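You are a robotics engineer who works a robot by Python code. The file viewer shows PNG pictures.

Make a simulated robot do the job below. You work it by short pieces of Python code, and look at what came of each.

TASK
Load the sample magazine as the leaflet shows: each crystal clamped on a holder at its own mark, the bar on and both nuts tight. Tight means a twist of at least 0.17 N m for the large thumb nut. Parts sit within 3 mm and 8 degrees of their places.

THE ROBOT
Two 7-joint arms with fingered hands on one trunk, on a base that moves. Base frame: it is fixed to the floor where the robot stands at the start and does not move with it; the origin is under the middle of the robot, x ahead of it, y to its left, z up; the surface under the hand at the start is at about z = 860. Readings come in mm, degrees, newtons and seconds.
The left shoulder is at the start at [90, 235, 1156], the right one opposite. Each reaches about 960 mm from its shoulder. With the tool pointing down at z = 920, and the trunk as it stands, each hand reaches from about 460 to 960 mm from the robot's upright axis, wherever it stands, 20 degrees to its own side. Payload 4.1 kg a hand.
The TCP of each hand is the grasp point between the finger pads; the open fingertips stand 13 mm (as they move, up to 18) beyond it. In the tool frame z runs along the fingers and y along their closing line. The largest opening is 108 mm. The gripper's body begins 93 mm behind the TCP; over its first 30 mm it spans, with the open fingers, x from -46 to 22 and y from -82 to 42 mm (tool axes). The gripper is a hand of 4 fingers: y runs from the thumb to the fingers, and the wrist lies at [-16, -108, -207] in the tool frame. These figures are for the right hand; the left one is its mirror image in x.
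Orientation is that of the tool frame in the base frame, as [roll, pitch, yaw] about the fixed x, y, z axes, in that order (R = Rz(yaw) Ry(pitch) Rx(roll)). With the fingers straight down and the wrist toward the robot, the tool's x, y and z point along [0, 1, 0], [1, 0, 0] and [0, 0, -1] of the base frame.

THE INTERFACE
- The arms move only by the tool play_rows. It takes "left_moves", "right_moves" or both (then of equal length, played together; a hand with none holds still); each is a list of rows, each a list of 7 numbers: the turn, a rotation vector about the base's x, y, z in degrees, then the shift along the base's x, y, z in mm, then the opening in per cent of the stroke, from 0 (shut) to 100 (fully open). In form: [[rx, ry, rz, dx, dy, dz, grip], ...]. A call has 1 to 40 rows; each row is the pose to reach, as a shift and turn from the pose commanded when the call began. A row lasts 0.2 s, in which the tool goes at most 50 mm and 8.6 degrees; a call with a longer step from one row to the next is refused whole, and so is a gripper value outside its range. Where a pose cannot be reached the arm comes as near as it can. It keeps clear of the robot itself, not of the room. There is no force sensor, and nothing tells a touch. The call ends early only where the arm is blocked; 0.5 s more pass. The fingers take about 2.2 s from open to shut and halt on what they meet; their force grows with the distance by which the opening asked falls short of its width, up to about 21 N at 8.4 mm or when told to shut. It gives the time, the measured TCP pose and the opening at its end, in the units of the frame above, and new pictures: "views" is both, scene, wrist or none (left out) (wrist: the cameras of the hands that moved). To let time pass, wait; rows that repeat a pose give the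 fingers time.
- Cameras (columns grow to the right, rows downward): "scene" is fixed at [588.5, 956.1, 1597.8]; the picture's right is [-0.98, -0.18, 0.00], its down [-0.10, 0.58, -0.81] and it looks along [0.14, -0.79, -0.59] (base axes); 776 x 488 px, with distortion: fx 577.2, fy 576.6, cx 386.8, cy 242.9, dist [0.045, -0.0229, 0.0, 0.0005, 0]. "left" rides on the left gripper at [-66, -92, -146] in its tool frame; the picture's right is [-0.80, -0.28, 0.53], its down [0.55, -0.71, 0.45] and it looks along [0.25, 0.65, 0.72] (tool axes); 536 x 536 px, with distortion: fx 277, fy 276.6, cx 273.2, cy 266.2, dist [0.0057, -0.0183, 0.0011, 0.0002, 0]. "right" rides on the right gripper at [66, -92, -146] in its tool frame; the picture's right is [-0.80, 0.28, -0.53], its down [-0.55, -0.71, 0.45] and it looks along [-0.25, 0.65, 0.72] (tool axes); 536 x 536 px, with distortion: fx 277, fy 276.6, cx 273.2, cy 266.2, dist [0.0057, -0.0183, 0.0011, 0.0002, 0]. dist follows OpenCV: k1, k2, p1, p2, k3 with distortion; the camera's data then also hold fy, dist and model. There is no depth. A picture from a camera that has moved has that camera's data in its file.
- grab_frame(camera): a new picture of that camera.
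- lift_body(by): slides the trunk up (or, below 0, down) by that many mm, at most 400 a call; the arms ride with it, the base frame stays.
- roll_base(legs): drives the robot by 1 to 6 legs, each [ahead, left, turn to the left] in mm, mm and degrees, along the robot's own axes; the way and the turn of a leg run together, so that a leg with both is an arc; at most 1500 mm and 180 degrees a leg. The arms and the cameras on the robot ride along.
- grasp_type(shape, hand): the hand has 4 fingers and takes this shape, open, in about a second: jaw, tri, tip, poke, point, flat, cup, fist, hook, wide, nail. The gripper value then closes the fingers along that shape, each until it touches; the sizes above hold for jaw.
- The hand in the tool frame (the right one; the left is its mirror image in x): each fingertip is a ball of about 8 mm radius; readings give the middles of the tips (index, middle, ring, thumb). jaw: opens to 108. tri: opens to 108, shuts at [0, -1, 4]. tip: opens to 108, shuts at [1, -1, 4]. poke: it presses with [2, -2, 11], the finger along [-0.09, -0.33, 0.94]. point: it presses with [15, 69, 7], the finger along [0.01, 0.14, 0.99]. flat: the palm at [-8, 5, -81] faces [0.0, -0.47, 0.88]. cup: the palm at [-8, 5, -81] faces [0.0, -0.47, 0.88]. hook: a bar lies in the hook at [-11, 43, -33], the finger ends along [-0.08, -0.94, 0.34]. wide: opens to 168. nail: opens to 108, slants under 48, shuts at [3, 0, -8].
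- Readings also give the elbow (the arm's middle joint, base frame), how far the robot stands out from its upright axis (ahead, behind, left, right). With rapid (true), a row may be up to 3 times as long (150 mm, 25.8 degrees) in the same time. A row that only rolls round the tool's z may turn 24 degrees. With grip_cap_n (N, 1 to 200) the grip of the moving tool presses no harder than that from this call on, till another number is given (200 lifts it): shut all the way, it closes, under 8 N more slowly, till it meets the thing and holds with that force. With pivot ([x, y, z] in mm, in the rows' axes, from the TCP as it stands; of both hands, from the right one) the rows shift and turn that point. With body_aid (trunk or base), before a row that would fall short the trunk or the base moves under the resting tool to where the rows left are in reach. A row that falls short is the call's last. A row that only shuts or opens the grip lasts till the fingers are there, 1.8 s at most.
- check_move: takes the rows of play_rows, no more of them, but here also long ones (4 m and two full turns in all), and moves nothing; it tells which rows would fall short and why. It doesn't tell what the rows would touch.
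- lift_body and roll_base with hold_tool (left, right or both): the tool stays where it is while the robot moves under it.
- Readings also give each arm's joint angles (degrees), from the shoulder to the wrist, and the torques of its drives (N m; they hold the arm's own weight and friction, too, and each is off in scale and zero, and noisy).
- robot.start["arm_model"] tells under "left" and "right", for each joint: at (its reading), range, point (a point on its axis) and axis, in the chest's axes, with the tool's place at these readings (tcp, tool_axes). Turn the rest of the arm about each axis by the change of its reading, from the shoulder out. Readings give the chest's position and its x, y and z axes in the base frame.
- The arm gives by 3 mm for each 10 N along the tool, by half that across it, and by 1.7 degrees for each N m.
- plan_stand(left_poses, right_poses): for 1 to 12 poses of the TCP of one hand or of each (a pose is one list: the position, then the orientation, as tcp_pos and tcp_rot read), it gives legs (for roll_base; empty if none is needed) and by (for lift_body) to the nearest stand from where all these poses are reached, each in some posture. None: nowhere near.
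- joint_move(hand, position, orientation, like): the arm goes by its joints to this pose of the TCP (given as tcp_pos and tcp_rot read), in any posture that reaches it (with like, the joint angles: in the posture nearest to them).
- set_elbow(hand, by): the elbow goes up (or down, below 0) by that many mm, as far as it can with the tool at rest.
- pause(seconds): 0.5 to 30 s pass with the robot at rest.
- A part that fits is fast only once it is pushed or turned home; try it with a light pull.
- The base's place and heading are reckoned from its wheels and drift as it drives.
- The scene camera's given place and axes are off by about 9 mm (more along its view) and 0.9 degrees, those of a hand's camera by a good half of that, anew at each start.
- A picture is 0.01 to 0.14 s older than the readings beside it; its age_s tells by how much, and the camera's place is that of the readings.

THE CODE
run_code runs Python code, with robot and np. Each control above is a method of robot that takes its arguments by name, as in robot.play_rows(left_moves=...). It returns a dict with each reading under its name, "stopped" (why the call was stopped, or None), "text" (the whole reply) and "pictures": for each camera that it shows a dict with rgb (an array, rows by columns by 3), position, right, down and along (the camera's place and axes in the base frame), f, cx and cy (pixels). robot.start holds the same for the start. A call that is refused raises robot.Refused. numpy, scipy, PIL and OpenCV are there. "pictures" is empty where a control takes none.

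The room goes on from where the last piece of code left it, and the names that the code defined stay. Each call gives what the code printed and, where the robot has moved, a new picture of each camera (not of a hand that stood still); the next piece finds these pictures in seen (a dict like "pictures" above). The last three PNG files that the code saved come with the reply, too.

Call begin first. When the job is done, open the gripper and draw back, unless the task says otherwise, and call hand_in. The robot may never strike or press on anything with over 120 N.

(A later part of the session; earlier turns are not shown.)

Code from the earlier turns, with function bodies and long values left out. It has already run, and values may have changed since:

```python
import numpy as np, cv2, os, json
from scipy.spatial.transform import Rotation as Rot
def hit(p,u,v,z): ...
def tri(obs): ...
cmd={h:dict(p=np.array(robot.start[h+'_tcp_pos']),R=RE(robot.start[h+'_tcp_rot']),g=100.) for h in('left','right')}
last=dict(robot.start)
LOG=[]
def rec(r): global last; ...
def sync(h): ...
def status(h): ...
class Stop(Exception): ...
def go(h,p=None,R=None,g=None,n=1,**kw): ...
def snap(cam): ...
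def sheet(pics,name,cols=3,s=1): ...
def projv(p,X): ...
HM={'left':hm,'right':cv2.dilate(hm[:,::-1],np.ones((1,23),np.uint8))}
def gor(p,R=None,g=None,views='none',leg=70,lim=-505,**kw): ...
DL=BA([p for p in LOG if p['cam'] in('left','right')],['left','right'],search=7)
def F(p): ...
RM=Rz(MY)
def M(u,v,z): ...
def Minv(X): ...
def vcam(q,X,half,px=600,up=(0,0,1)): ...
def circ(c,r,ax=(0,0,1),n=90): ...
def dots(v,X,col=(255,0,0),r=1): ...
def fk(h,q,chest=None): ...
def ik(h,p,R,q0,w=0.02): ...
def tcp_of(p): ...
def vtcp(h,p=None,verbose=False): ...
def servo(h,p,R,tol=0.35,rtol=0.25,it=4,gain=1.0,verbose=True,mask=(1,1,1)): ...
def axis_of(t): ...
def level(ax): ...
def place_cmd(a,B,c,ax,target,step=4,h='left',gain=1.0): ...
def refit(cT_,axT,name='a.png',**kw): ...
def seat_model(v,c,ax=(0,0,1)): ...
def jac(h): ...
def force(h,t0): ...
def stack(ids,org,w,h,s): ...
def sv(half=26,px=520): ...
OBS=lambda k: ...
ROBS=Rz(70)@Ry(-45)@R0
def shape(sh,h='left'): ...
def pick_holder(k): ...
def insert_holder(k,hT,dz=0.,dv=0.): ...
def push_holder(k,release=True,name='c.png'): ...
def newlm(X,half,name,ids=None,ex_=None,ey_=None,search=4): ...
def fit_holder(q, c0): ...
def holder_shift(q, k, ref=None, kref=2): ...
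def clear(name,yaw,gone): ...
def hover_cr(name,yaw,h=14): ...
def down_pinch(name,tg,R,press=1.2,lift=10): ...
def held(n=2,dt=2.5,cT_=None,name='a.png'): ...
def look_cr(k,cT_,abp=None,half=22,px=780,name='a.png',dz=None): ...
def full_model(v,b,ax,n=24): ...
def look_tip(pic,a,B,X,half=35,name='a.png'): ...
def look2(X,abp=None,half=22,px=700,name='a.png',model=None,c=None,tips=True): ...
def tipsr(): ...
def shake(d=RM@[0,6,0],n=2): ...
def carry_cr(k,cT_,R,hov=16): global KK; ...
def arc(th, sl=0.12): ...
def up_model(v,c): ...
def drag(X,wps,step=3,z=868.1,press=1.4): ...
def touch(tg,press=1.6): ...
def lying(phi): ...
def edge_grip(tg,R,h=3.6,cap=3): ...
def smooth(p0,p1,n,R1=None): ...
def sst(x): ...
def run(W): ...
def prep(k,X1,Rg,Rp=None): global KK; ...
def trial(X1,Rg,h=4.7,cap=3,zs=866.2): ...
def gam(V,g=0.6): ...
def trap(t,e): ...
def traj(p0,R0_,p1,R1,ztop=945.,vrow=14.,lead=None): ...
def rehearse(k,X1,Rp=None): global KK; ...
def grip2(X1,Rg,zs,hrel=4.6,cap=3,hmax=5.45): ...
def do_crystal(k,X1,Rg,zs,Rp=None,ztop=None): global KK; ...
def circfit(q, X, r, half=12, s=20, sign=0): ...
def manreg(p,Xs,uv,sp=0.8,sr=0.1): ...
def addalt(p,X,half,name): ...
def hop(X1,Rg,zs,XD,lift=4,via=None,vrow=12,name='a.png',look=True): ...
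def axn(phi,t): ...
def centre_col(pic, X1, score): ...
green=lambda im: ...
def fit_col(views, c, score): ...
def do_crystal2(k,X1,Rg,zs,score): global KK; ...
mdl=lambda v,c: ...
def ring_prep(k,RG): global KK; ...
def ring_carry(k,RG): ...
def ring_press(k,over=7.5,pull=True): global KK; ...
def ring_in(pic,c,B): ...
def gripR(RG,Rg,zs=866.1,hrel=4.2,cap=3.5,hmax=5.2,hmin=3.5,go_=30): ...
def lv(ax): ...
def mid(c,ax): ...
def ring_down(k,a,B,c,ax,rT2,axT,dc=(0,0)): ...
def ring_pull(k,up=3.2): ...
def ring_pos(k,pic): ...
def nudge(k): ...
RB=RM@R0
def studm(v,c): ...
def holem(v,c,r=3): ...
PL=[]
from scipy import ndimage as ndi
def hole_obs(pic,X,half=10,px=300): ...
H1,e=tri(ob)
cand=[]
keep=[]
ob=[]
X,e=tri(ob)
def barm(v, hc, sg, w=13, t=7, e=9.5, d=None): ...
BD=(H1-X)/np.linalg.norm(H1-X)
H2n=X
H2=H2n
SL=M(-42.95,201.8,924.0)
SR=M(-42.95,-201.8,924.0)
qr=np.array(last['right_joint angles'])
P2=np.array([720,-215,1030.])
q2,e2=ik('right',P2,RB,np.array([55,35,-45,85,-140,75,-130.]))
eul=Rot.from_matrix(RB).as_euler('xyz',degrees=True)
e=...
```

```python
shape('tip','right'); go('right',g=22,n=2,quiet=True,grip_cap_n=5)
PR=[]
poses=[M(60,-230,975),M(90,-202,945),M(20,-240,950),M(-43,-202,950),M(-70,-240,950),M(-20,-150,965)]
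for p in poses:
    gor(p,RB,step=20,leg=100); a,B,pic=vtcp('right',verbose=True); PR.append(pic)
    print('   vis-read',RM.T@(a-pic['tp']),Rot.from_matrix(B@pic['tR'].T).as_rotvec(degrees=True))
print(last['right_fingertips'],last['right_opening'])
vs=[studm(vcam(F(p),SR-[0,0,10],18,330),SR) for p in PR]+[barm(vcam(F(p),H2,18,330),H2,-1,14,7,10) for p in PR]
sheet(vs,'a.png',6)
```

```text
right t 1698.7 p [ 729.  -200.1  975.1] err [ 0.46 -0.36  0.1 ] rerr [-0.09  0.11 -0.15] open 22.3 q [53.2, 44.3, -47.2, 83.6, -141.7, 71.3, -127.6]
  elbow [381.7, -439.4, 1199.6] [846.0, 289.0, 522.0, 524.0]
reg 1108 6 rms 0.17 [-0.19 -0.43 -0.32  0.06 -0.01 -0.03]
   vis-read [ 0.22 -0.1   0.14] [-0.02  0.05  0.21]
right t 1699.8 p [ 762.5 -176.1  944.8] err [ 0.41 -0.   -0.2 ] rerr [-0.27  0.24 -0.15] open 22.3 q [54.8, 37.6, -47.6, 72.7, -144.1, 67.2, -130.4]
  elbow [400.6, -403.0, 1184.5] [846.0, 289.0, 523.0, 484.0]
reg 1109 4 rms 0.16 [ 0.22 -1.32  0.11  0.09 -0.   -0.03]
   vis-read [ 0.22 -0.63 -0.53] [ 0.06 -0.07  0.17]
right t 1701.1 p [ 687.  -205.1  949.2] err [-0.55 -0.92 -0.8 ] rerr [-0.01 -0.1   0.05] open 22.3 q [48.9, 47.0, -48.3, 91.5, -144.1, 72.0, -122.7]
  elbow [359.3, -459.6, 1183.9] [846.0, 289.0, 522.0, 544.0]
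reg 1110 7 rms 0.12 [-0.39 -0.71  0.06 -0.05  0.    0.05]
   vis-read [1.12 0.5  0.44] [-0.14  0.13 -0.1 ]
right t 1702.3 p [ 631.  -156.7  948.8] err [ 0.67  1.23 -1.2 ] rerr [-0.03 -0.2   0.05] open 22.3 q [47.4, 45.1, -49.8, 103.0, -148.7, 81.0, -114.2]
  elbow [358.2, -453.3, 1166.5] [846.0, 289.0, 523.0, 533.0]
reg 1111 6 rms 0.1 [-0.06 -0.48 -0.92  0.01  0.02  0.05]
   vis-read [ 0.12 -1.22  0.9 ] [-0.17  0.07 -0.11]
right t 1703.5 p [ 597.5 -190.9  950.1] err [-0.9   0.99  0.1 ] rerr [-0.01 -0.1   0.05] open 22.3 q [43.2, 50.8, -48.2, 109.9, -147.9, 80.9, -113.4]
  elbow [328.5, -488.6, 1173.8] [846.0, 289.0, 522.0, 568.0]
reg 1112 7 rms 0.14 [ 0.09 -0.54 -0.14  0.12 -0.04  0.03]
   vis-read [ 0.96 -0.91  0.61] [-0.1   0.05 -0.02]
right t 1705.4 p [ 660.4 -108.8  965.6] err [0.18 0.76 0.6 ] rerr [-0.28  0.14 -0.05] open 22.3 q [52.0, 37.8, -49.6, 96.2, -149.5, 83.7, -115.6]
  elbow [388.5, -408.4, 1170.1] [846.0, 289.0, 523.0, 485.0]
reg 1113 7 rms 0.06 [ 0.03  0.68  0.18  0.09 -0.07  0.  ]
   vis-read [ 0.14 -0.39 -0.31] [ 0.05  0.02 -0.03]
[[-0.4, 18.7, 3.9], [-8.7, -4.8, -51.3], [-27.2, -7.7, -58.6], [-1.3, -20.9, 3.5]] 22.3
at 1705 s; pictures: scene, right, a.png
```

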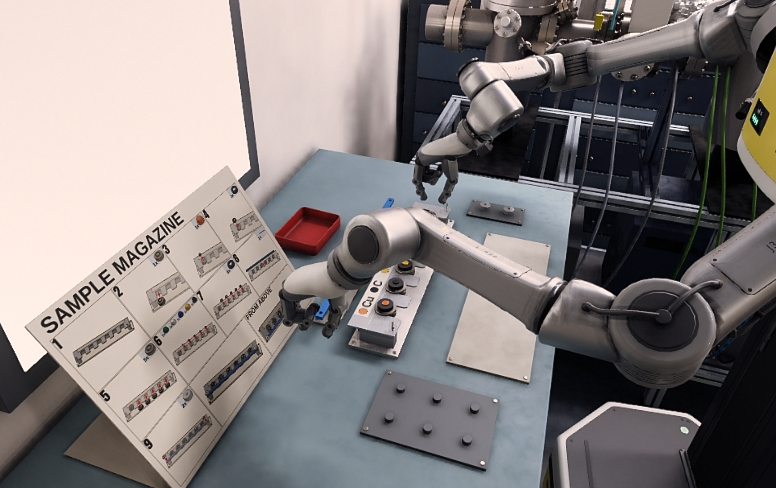

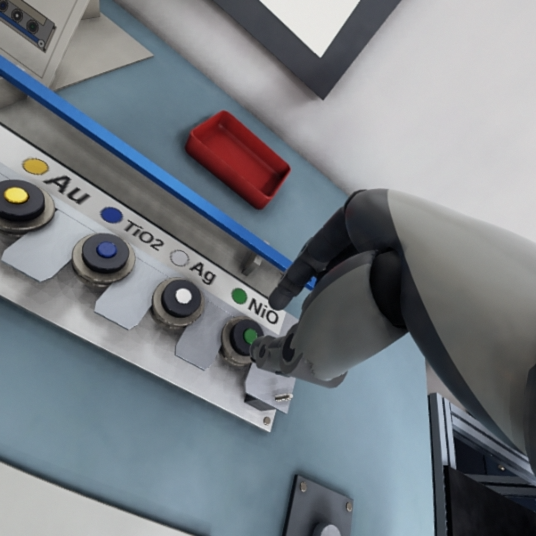

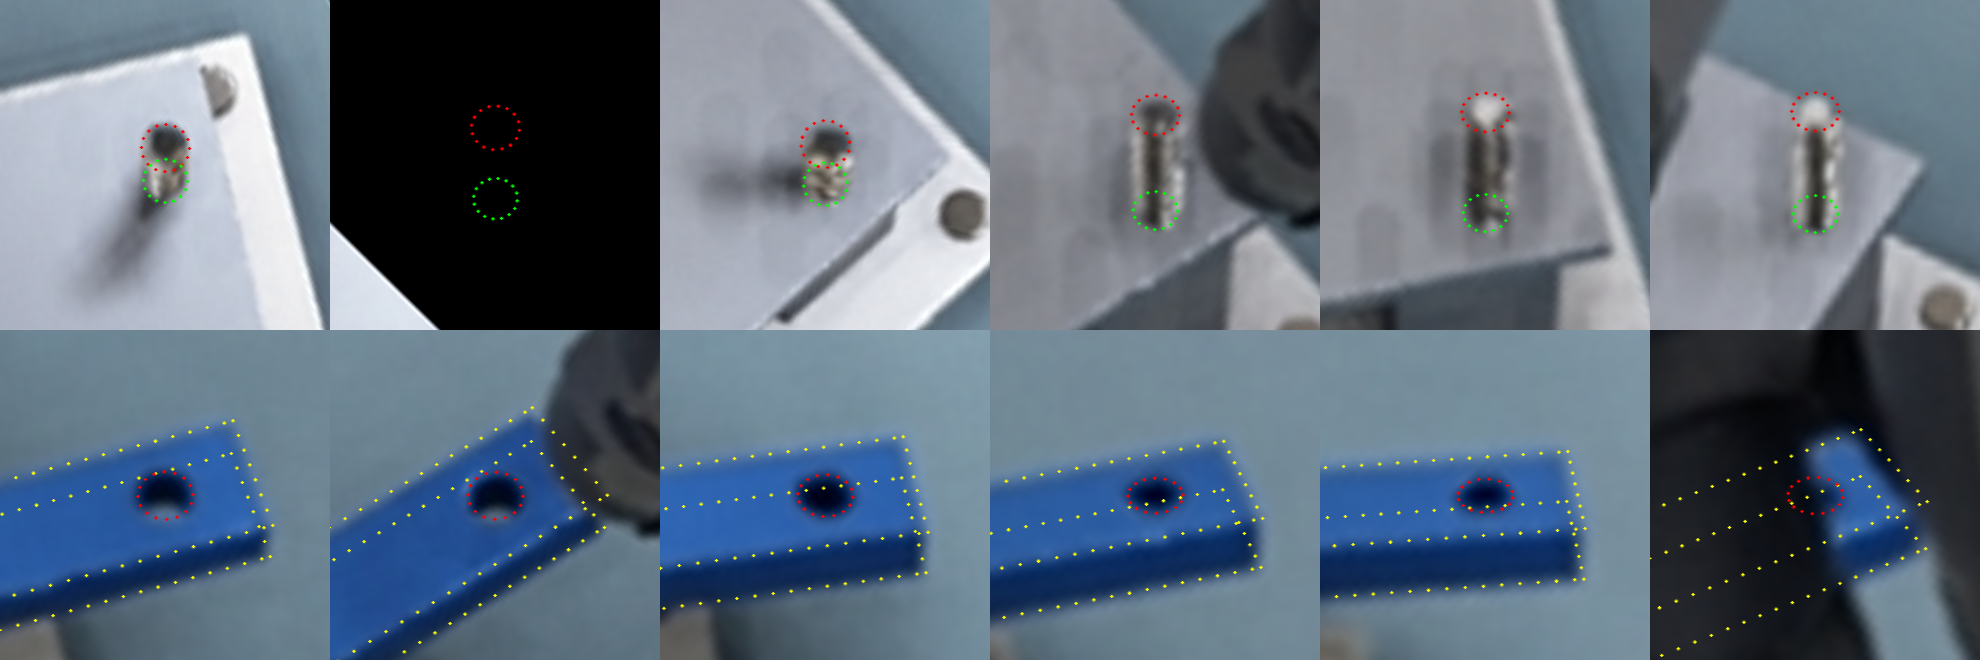

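```python
HS=('left','right')
def go2(pl=None,pr=None,g=None,n=1,step=10,views='none',smooth=False,Rl=None,Rr=None,**kw):
    P={'left':cmd['left']['p'] if pl is None else np.array(pl,float),'right':cmd['right']['p'] if pr is None else np.array(pr,float)}
    Rn={'left':cmd['left']['R'] if Rl is None else Rl,'right':cmd['right']['R'] if Rr is None else Rr}
    G={h:(cmd[h]['g'] if g is None else (g[h] if isinstance(g,dict) else g)) for h in HS}
    n=max(n,int(np.ceil(max(np.linalg.norm(P[h]-cmd[h]['p']) for h in HS)/step))+(2 if smooth else 0)); rows={}
    for h in HS:
        rv=Rot.from_matrix(Rn[h]@cmd[h]['R'].T).as_rotvec(degrees=True)
        S=[trap(i/n,min(.5,2/n)) if smooth else i/n for i in range(1,n+1)]
        rows[h]=[[*map(float,rv*s),*map(float,(P[h]-cmd[h]['p'])*s),float(G[h])] for s in S]
    r=rec(robot.play_rows(left_moves=rows['left'],right_moves=rows['right'],views=views,**kw))
    if r['stopped']:
        print(r['text']); [sync(h) for h in HS]; raise Stop(r['stopped'])
    for h in HS: cmd[h].update(p=P[h].copy(),R=Rn[h].copy(),g=G[h])
    return r
TM={'left':np.array([-0.55,-0.55,3.3]),'right':np.array([0.,-0.8,3.6])}
SG={'left':1,'right':-1}; HOLE={'left':H1,'right':H2}; STUD={'left':SL,'right':SR}
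TG={h:M(90,SG[h]*197.8,900.5)-RB@TM[h] for h in HS}
gor(M(20,-190,965),RB,step=20,leg=100)
go2(TG['left']+[0,0,35],TG['right']+[0,0,35],step=15,smooth=True)
for h in HS: servo(h,TG[h]+[0,0,35],RB,tol=0.7,rtol=0.5,it=1,gain=0.8)
go2(cmd['left']['p']-[0,0,22],cmd['right']['p']-[0,0,22],step=6)
vs=[]
for h in HS:
    a,B,pic=vtcp(h,verbose=True); print(h,RM.T@(a-TG[h])); v=vcam(F(pic),HOLE[h],35,700); barm(v,HOLE[h],SG[h],14,7,10)
    for i in (0,3): dots(v,circ(a+B@np.array(last[h+'_fingertips'][i]),6.7,v['along'],24),(0,255,0))
    vs.append(v)
sheet(vs,'a.png',2); print(last['right_elbow'])
```

```text
right t 1706.5 p [ 694.8 -154.9  965.1] err [ 0.42 -0.25  0.1 ] rerr [ 0.03  0.2  -0.05] open 22.3 q [52.2, 41.5, -48.5, 90.3, -146.0, 76.8, -121.0]
  elbow [381.1, -425.6, 1180.0] [846.0, 289.0, 522.0, 509.0]
  servo 0 err [ 1.41 -0.29  0.1 ] [-0.03  0.11 -0.05]
  servo 1 err [-0.33 -0.21 -0.55] [0.01 0.12 0.  ]
  servo 0 err [-1.07  0.9   0.  ] [ 0.13 -0.09  0.  ]
  servo 1 err [-0.23  0.35  0.41] [ 0.05 -0.12 -0.02]
reg 1118 10 rms 0.11 [-0.11  0.12 -0.19 -0.04  0.03 -0.05]
left [-0.14 -0.24 13.69]
reg 1119 3 rms 0.06 [ 1.49  0.18 -0.61 -0.06  0.07  0.01]
right [-0.51  0.17 12.94]
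[399.1, -391.4, 1174.5]
at 1712 s; pictures: scene, right, left, a.png
```

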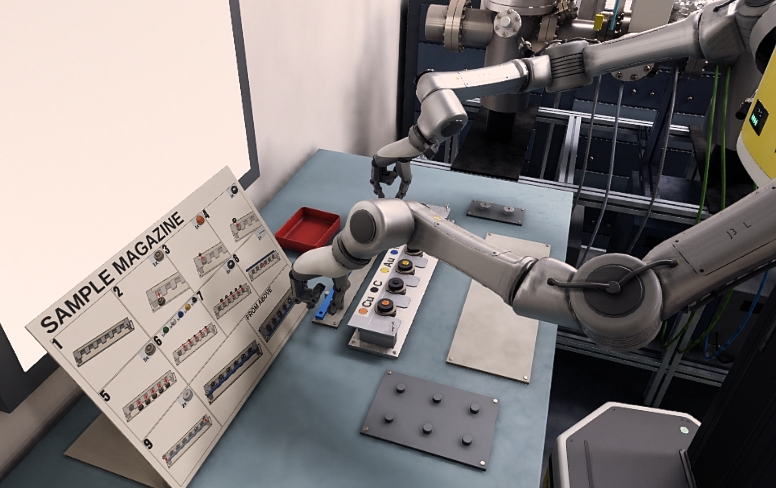

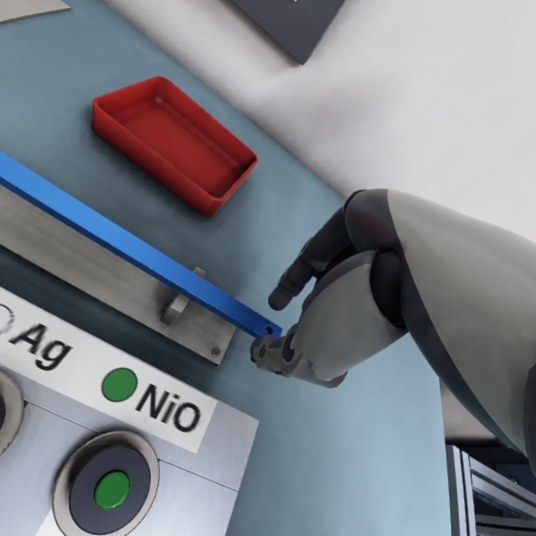

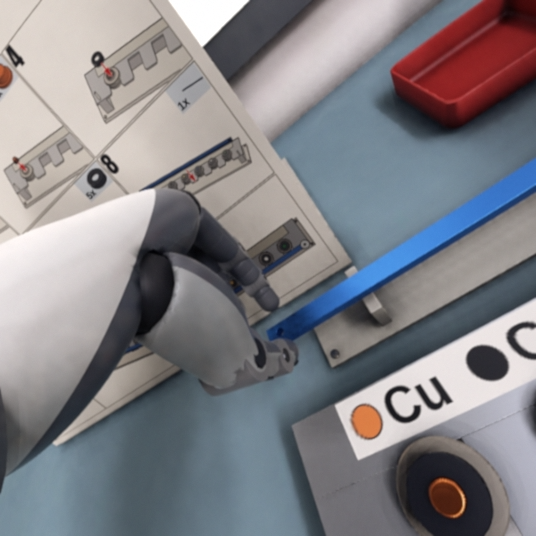

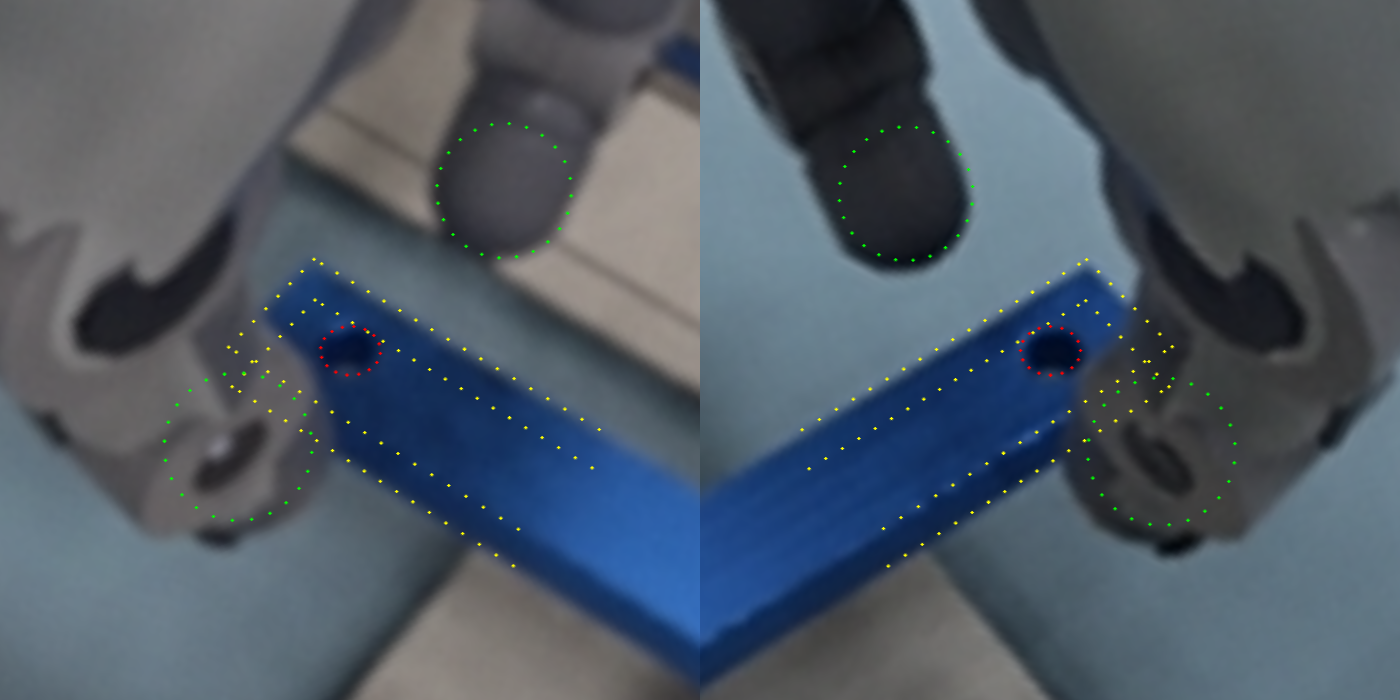

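```python
go2(cmd['left']['p']-[0,0,13.5],cmd['right']['p']-[0,0,12.5],step=4)
for h in HS: servo(h,TG[h]+([0.3,0,0.3] if h=='right' else 0),RB,tol=0.45,rtol=0.5,it=2,gain=0.8)
def bar_look(name='a.png',H=None,half=24,stud=False,px=700):
    out={};vs=[]
    for h in HS:
        a,B,pic=vtcp(h); q=F(pic); X=a+B@HIH[h] if H is None else H[h]
        o,wd=hole_obs(pic,X,half=8,px=240); Xh=hit(o[0],o[1],o[2],X[2])
        out[h]=dict(a=a,B=B,pic=pic,X=X,Xh=Xh)
        print(h,'tcp',np.round(Minv(a),2),'hole pred',np.round(Minv(X),2),'seen-pred',np.round(RM.T@(Xh-X),2)[:2],'w',round(wd,1),'open',last[h+'_opening'],last[h+'_fingertips'][0],last[h+'_fingertips'][3])
        v=vcam(q,X-[0,0,5],half,px); barm(v,X,SG[h],14,7,10)
        if stud: studm(v,STUD[h])
        vs.append(v)
    if name: sheet(vs,name,2)
    return out
o=bar_look(None,HOLE)
T0={h:np.array(last[h+'_joint torques']) for h in HS}
go2(g=14,n=2,grip_cap_n=8); go2(g=0,n=1,grip_cap_n=8); rec(robot.pause(seconds=0.5))
o=bar_look('a.png',HOLE)
for h in HS: print(h,RM.T@force(h,T0[h]))
```

```text
servo 0 err [ 0.28  0.84 -0.53] [-0.01  0.06 -0.01]
  servo 1 err [-0.22 -0.55  0.01] [-0.03  0.07 -0.06]
  servo 2 err [0.18 0.07 0.28] [-0.05  0.08 -0.04]
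  servo 0 err [0.66 0.45 0.12] [ 0.25 -0.14  0.13]
  servo 1 err [ 0.52 -0.39  0.42] [ 0.15 -0.11  0.1 ]
  servo 2 err [ 0.19 -0.23 -0.35] [0.1  0.01 0.13]
left tcp [ 90.37 198.33 903.46] hole pred [ 90.04 201.74 904.02] seen-pred [-0.16 -0.  ] w 5.0 open 25.2 [-1.1, 18.8, 3.6] [1.1, -20.7, 3.6]
right tcp [  90.88 -197.55  904.74] hole pred [  90.   -201.85  904.09] seen-pred [-0.45 -0.09] w 5.3 open 22.3 [-0.4, 18.7, 3.9] [-1.3, -20.9, 3.5]
left tcp [ 90.37 198.36 903.44] hole pred [ 90.04 201.74 904.02] seen-pred [ 8.35 -1.77] w 3.9 open 13.0 [-1.1, 12.1, 4.6] [-0.5, -13.6, 2.8]
right tcp [  90.86 -197.66  904.59] hole pred [  90.   -201.85  904.09] seen-pred [-0.2   0.02] w 3.7 open 12.6 [0.9, 11.3, 4.2] [0.6, -13.6, 3.5]
left [-0.22  0.16  0.17]
right [-0.76 -0.69  0.16]
at 1718 s; pictures: scene, right, left, a.png
```

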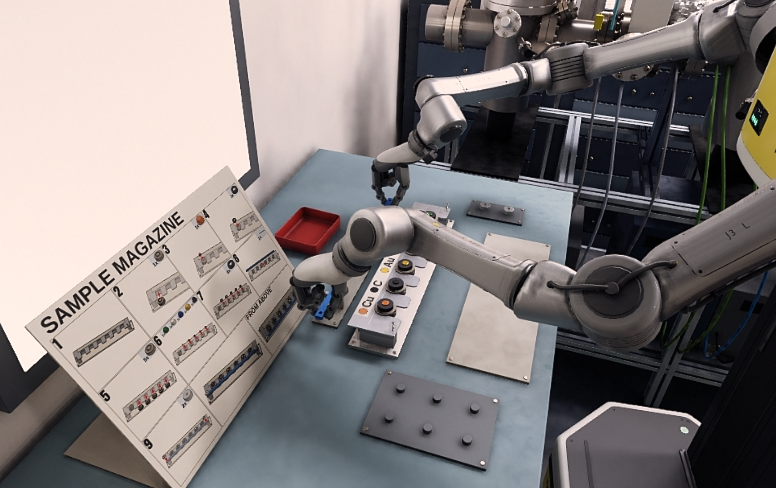

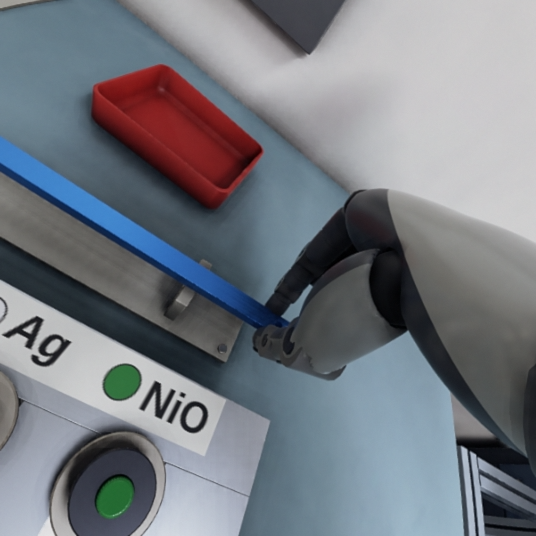

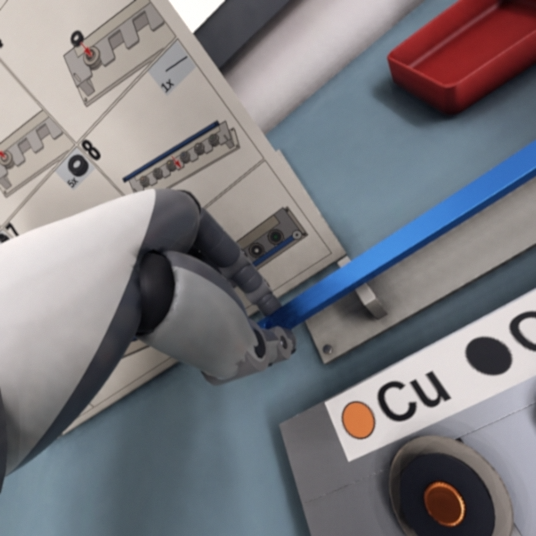

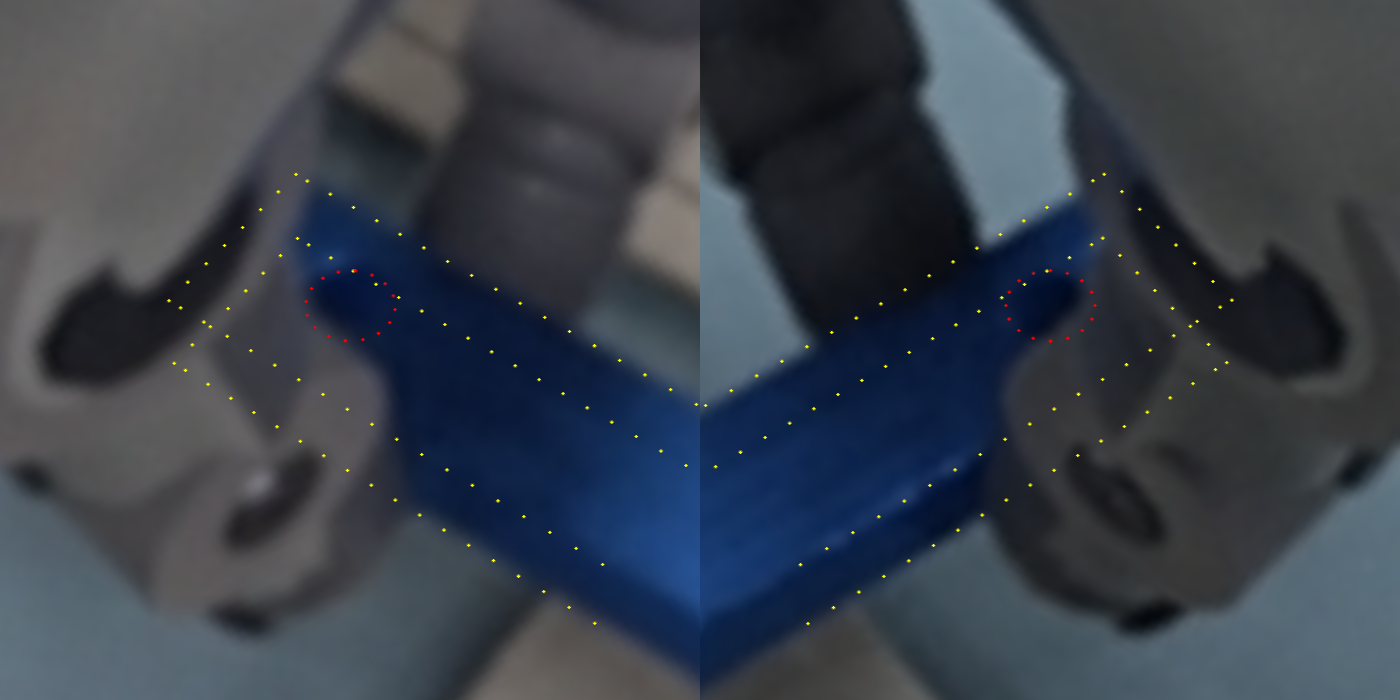

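```python
HIH={h:o[h]['B'].T@(HOLE[h]+RM@[-0.2,0,0]-o[h]['a']) for h in HS}; print(HIH)
REF={h:o[h] for h in HS}
def edges(h,d):
    # far top edge and near bottom edge of the bar against the model, in mm of u, at 14..60 mm inward of the hole
    q=F(d['pic']); X=d['X']; res=[]
    dirv=-SG[h]*RM[:,1]; U=RM[:,0]
    for off,z in ((7,0),(-7,-7)):
        s=np.arange(20,60,1.); t=np.arange(-3,3.01,.05)
        P=X+s[:,None,None]*dirv+(off+t[None,:,None])*U+np.array([0,0,z])
        uv=projv(q,P).astype(np.float32); im=cv2.remap(q['rgb'].astype(np.float32),uv[...,0],uv[...,1],cv2.INTER_CUBIC)
        bl=((im[...,2]-im[...,0])/(im[...,2]+im[...,0]+10)).mean(0); rr=im[...,0].mean(0)
        g=np.abs(np.gradient(ndi.gaussian_filter1d(rr,3))); j=g.argmax(); w=g*(g>0.5*g.max())*(np.abs(t-t[j])<1.2)
        res.append((t*w).sum()/w.sum())
    return np.round(res,2)
def bar_look(name='a.png',half=24,stud=False,px=700):
    out={};vs=[]
    for h in HS:
        a,B,pic=vtcp(h); q=F(pic); X=a+B@HIH[h]
        out[h]=dict(a=a,B=B,pic=pic,X=X)
        print(h,'t',last['t'],'hole',np.round(Minv(X),2),'edges',edges(h,out[h]),'open',last[h+'_opening'],last[h+'_fingertips'][0],last[h+'_fingertips'][3],'F',np.round(RM.T@force(h,T0[h]),1))
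        v=vcam(q,X-[0,0,5],half,px); barm(v,X,SG[h],14,7,10)
        if stud: studm(v,STUD[h])
        vs.append(v)
    if name: sheet(vs,name,2)
    return out
o=bar_look(None)
go2(cmd['left']['p']+[0,0,4.5],cmd['right']['p']+[0,0,4.5],step=1.5)
o=bar_look(None)
rec(robot.pause(seconds=5))
o=bar_look()
```

```text
{'left': array([ 3.37, -0.53, -0.58]), 'right': array([-4.2 , -1.05,  0.5 ])}
left t 1718.4 hole [ 89.84 201.74 904.01] edges [0.   0.58] open 13.0 [-1.1, 12.1, 4.6] [-0.5, -13.6, 2.8] F [-0.2  0.2  0.2]
right t 1718.4 hole [  89.8  -201.85  904.09] edges [-0.17  0.15] open 12.6 [0.9, 11.3, 4.2] [0.6, -13.6, 3.5] F [-0.8 -0.7  0.2]
left t 1719.5 hole [ 89.37 201.53 908.34] edges [0.91 0.62] open 12.9 [-0.7, 13.5, 3.9] [-0.5, -13.6, 2.8] F [-0.1  0.7 -0.8]
right t 1719.5 hole [  90.25 -201.67  908.48] edges [-0.23  0.03] open 12.6 [0.9, 11.3, 4.2] [0.6, -13.6, 3.5] F [-0.3 -1.1 -0.4]
left t 1724.5 hole [ 89.41 201.28 908.4 ] edges [-0.93  0.46] open 12.2 [-0.7, 11.8, 3.7] [-0.5, -13.6, 2.8] F [ 0.8  0.8 -1.5]
right t 1724.5 hole [  89.9  -202.39  908.72] edges [-0.25  0.05] open 12.2 [2.2, 11.7, 4.1] [0.6, -13.6, 3.5] F [-0.9 -1.5  0.9]
at 1725 s; pictures: scene, right, left, a.png
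```

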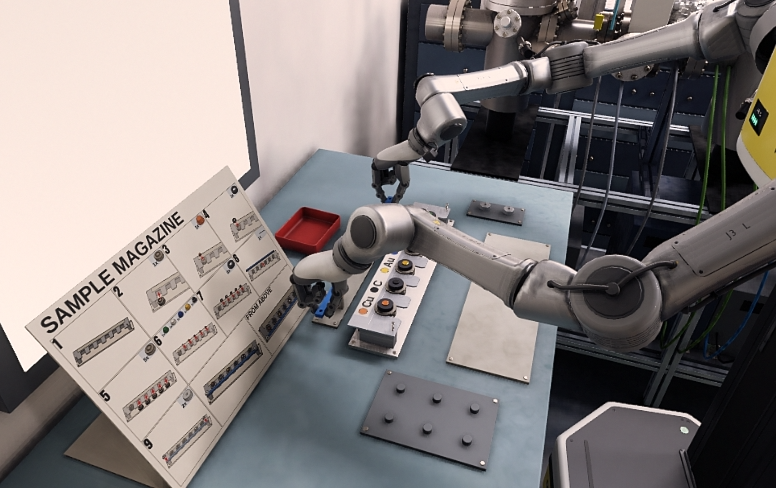

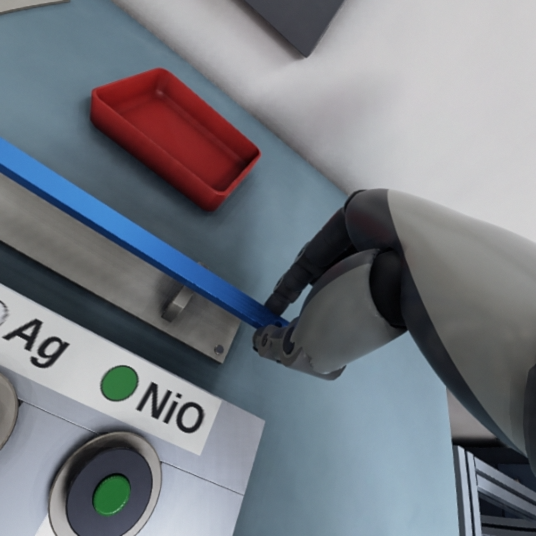

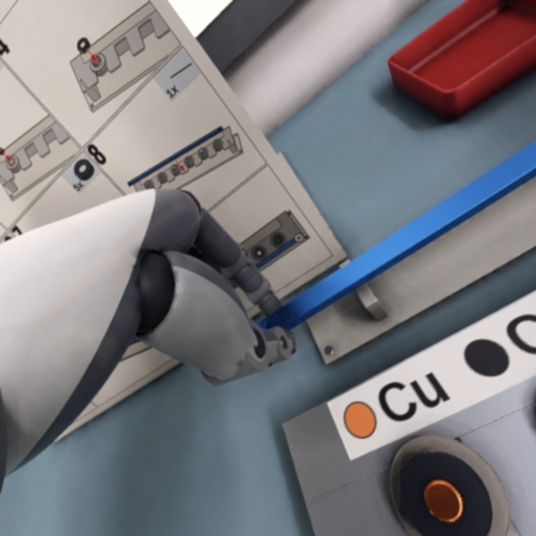

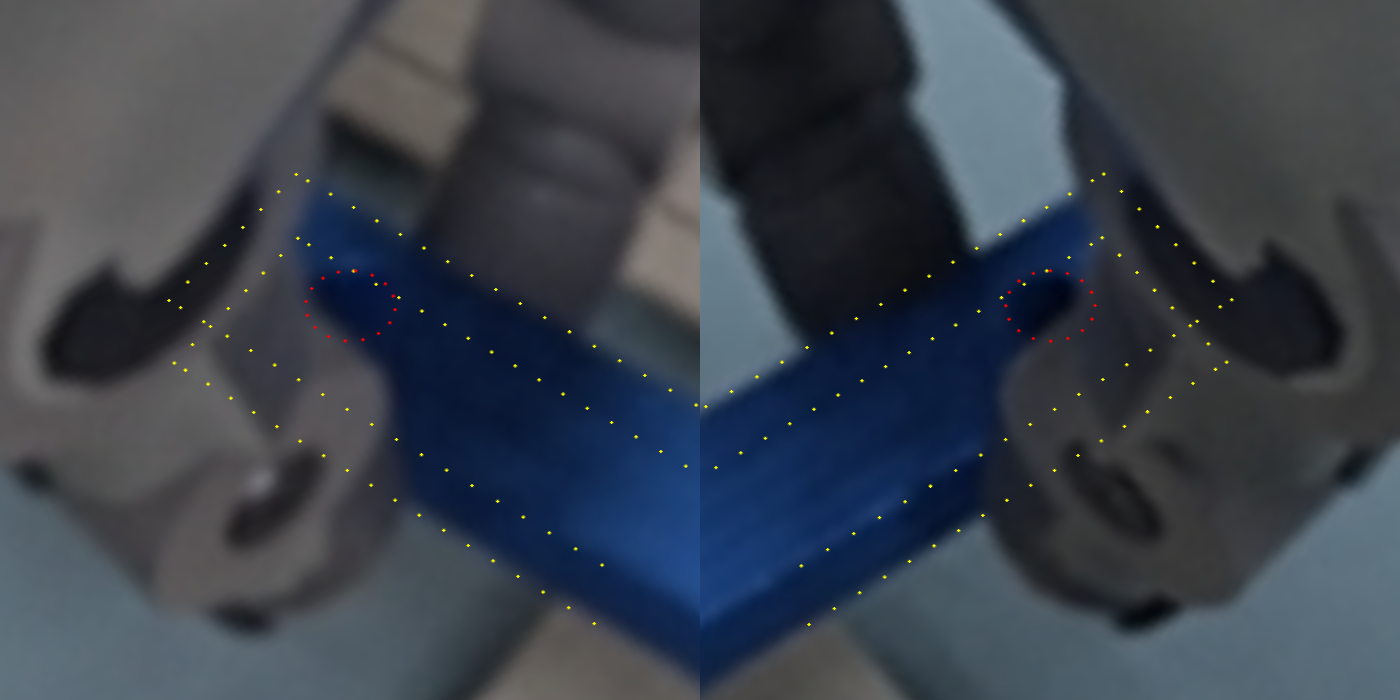

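```python
go2(cmd['left']['p']+[0,0,34],cmd['right']['p']+[0,0,34],step=10,smooth=True)
d=RM@[-132.8,0,0]
go2(cmd['left']['p']+d,cmd['right']['p']+d,step=13,smooth=True)
o=bar_look(None,stud=True)
def bar_to(o,z,gain=1.0,n=2,step=3,du=(0,0),dv=0):
    e={h:RM.T@(np.r_[STUD[h][:2],z]-o[h]['X']) for h in HS}; v=(e['left'][1]+e['right'][1])/2+dv
    D={h:RM@np.array([gain*(e[h][0]+du[i]),gain*v,e[h][2]]) for i,h in enumerate(HS)}
    go2(cmd['left']['p']+D['left'],cmd['right']['p']+D['right'],n=n,step=step)
bar_to(o,934.0,0.8)
o=bar_look(stud=True,half=30); print(last['right_elbow'],last['right_joint angles'])
```

```text
left t 1729.2 hole [-43.12 202.03 942.57] edges [0.14 0.45] open 12.1 [-0.7, 11.8, 3.7] [-0.5, -13.6, 2.8] F [ 2.4  0.5 -1.8]
right t 1729.2 hole [ -43.13 -201.53  943.07] edges [-0.69  0.04] open 12.2 [2.2, 11.7, 4.1] [0.6, -13.6, 3.5] F [-1.6 -1.1  3.7]
left t 1730.3 hole [-43.09 201.38 934.23] edges [-0.28  0.35] open 12.1 [-0.7, 11.8, 3.7] [-0.5, -13.6, 2.8] F [ 0.4 -0.2 -0.5]
right t 1730.3 hole [ -42.58 -202.23  934.08] edges [-0.93 -0.09] open 12.2 [2.2, 11.7, 4.1] [0.6, -13.6, 3.5] F [-2.6 -1.2  4. ]
[355.9, -446.8, 1157.7] [46.1, 43.5, -49.7, 101.3, -150.4, 80.0, -114.7]
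at 1730 s; pictures: scene, right, left, a.png
```

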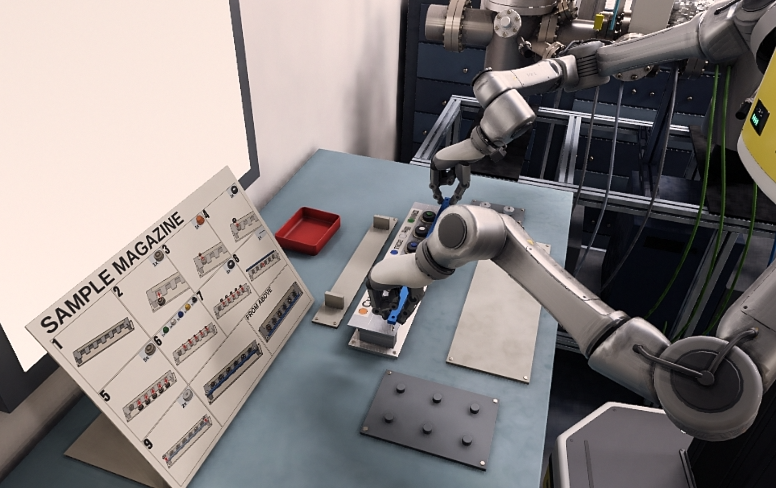

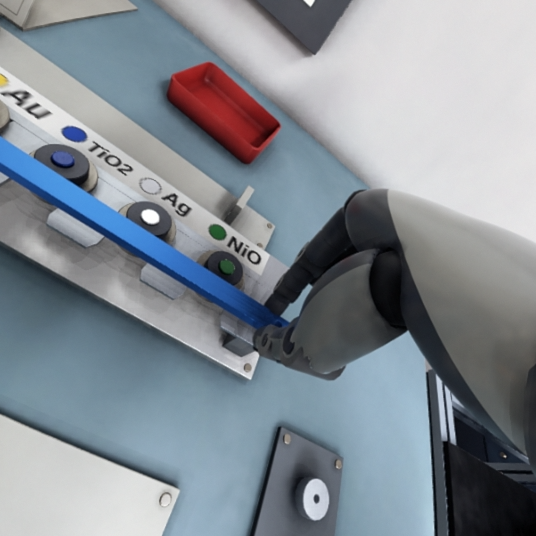

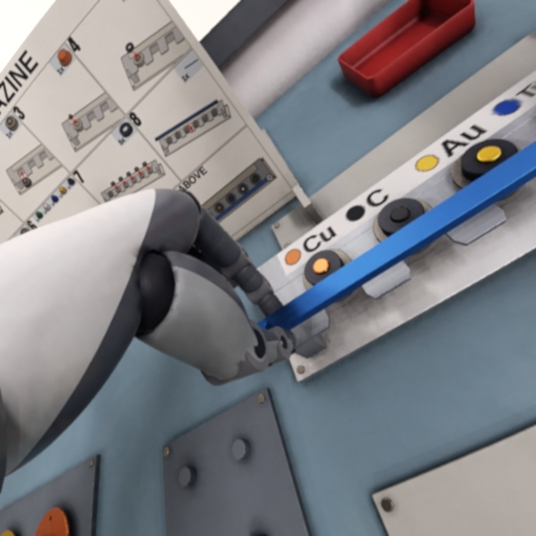

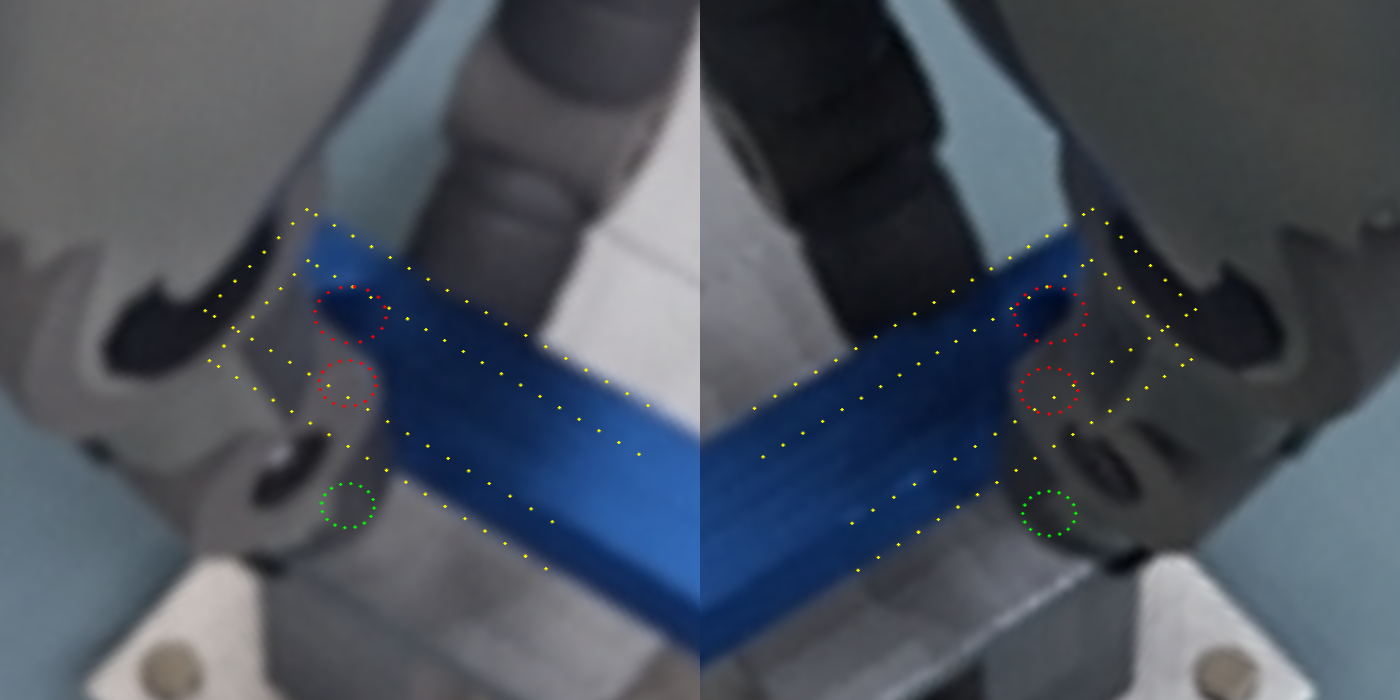

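```python
bar_to(o,932.3,0.6)
o=bar_look(None,stud=True)
T0={h:np.array(last[h+'_joint torques']) for h in HS}
bar_to(o,928.0,0.5,step=1.0)
o=bar_look(stud=True,half=30)
```

```text
left t 1731.1 hole [-42.71 202.05 931.79] edges [-0.27  0.24] open 12.1 [-0.7, 11.8, 3.7] [-0.5, -13.6, 2.8] F [ 1.9  0.3 -1.4]
right t 1731.1 hole [ -43.66 -201.48  932.65] edges [-0.96  0.05] open 12.2 [2.2, 11.7, 4.1] [0.6, -13.6, 3.5] F [-1.5 -0.9  3.2]
left t 1732.3 hole [-43.23 201.89 928.18] edges [-0.41  0.38] open 12.1 [-0.7, 11.8, 3.7] [-0.5, -13.6, 2.8] F [-1.6 -0.7  1.3]
right t 1732.3 hole [ -42.61 -201.89  927.99] edges [-1.04 -0.07] open 12.2 [2.2, 11.7, 4.1] [0.6, -13.6, 3.5] F [-1.1  0.1  0.9]
at 1732 s; pictures: scene, right, left, a.png
```

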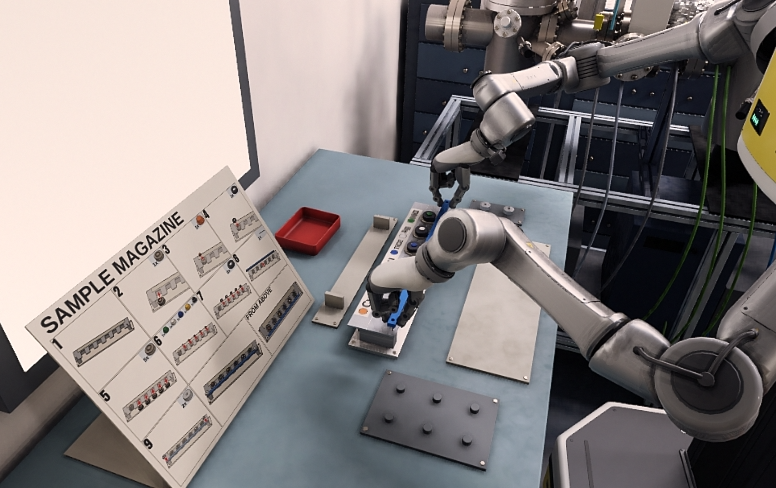

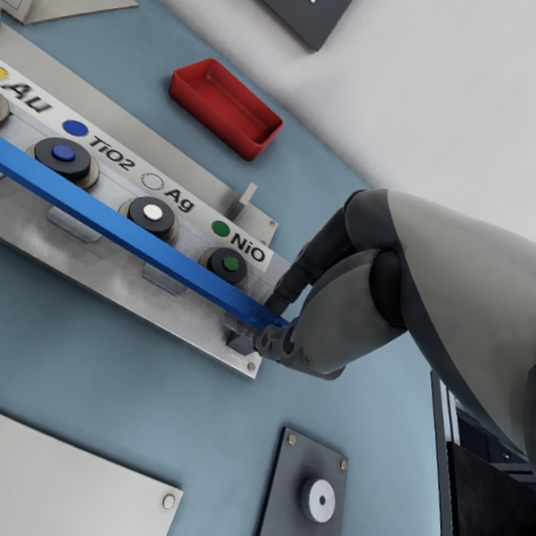

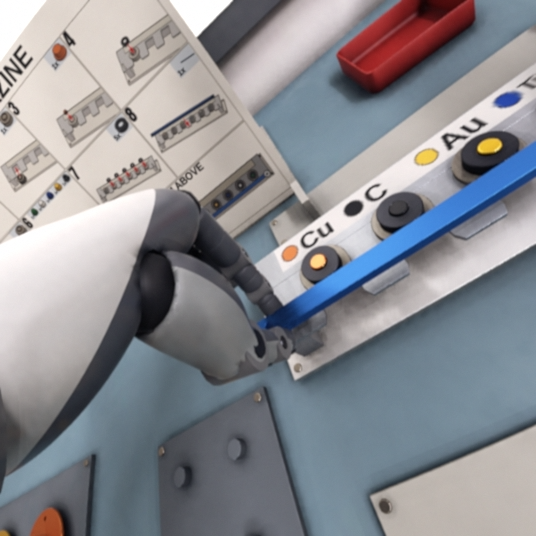

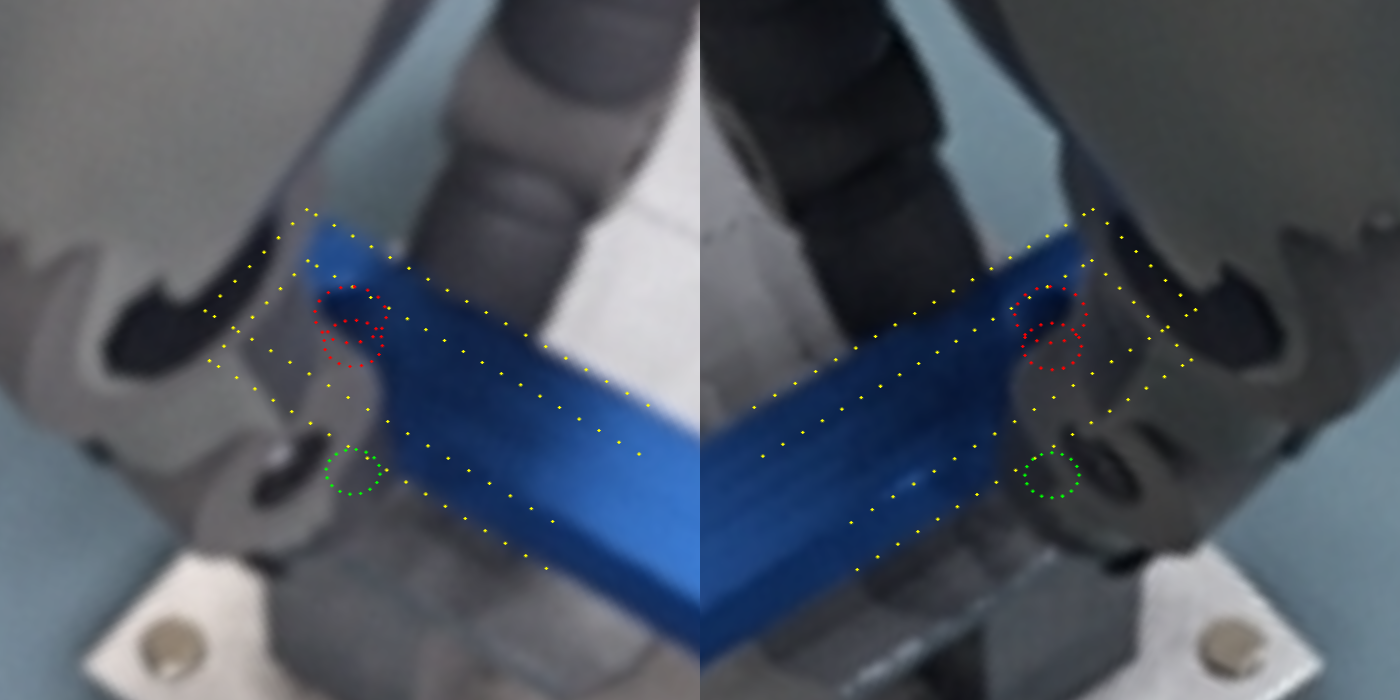

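```python
bar_to(o,923.0,0.3,step=1.5)
o=bar_look(None,stud=True)
bar_to(o,919.0,0.3,step=1.5)
o=bar_look(stud=True,half=30)
```

```text
left t 1733.6 hole [-43.54 201.46 923.63] edges [-0.56  0.34] open 12.1 [-0.7, 11.8, 3.7] [-0.5, -13.6, 2.8] F [-0.6 -0.1  0.6]
right t 1733.6 hole [ -42.85 -202.06  923.31] edges [-0.17 -0.15] open 12.2 [2.4, 11.3, 4.5] [0.6, -13.6, 3.5] F [-1.   0.2 -0.1]
left t 1734.9 hole [-42.9  201.54 918.67] edges [-0.62  0.13] open 11.8 [-0.7, 11.8, 3.7] [-0.5, -13.6, 2.8] F [-1.3  0.6  0.8]
right t 1734.9 hole [ -42.88 -201.67  918.67] edges [-0.28 -0.05] open 12.2 [1.8, 11.3, 3.8] [0.6, -13.6, 3.5] F [-1.  -0.9  0.8]
at 1735 s; pictures: scene, right, left, a.png
```

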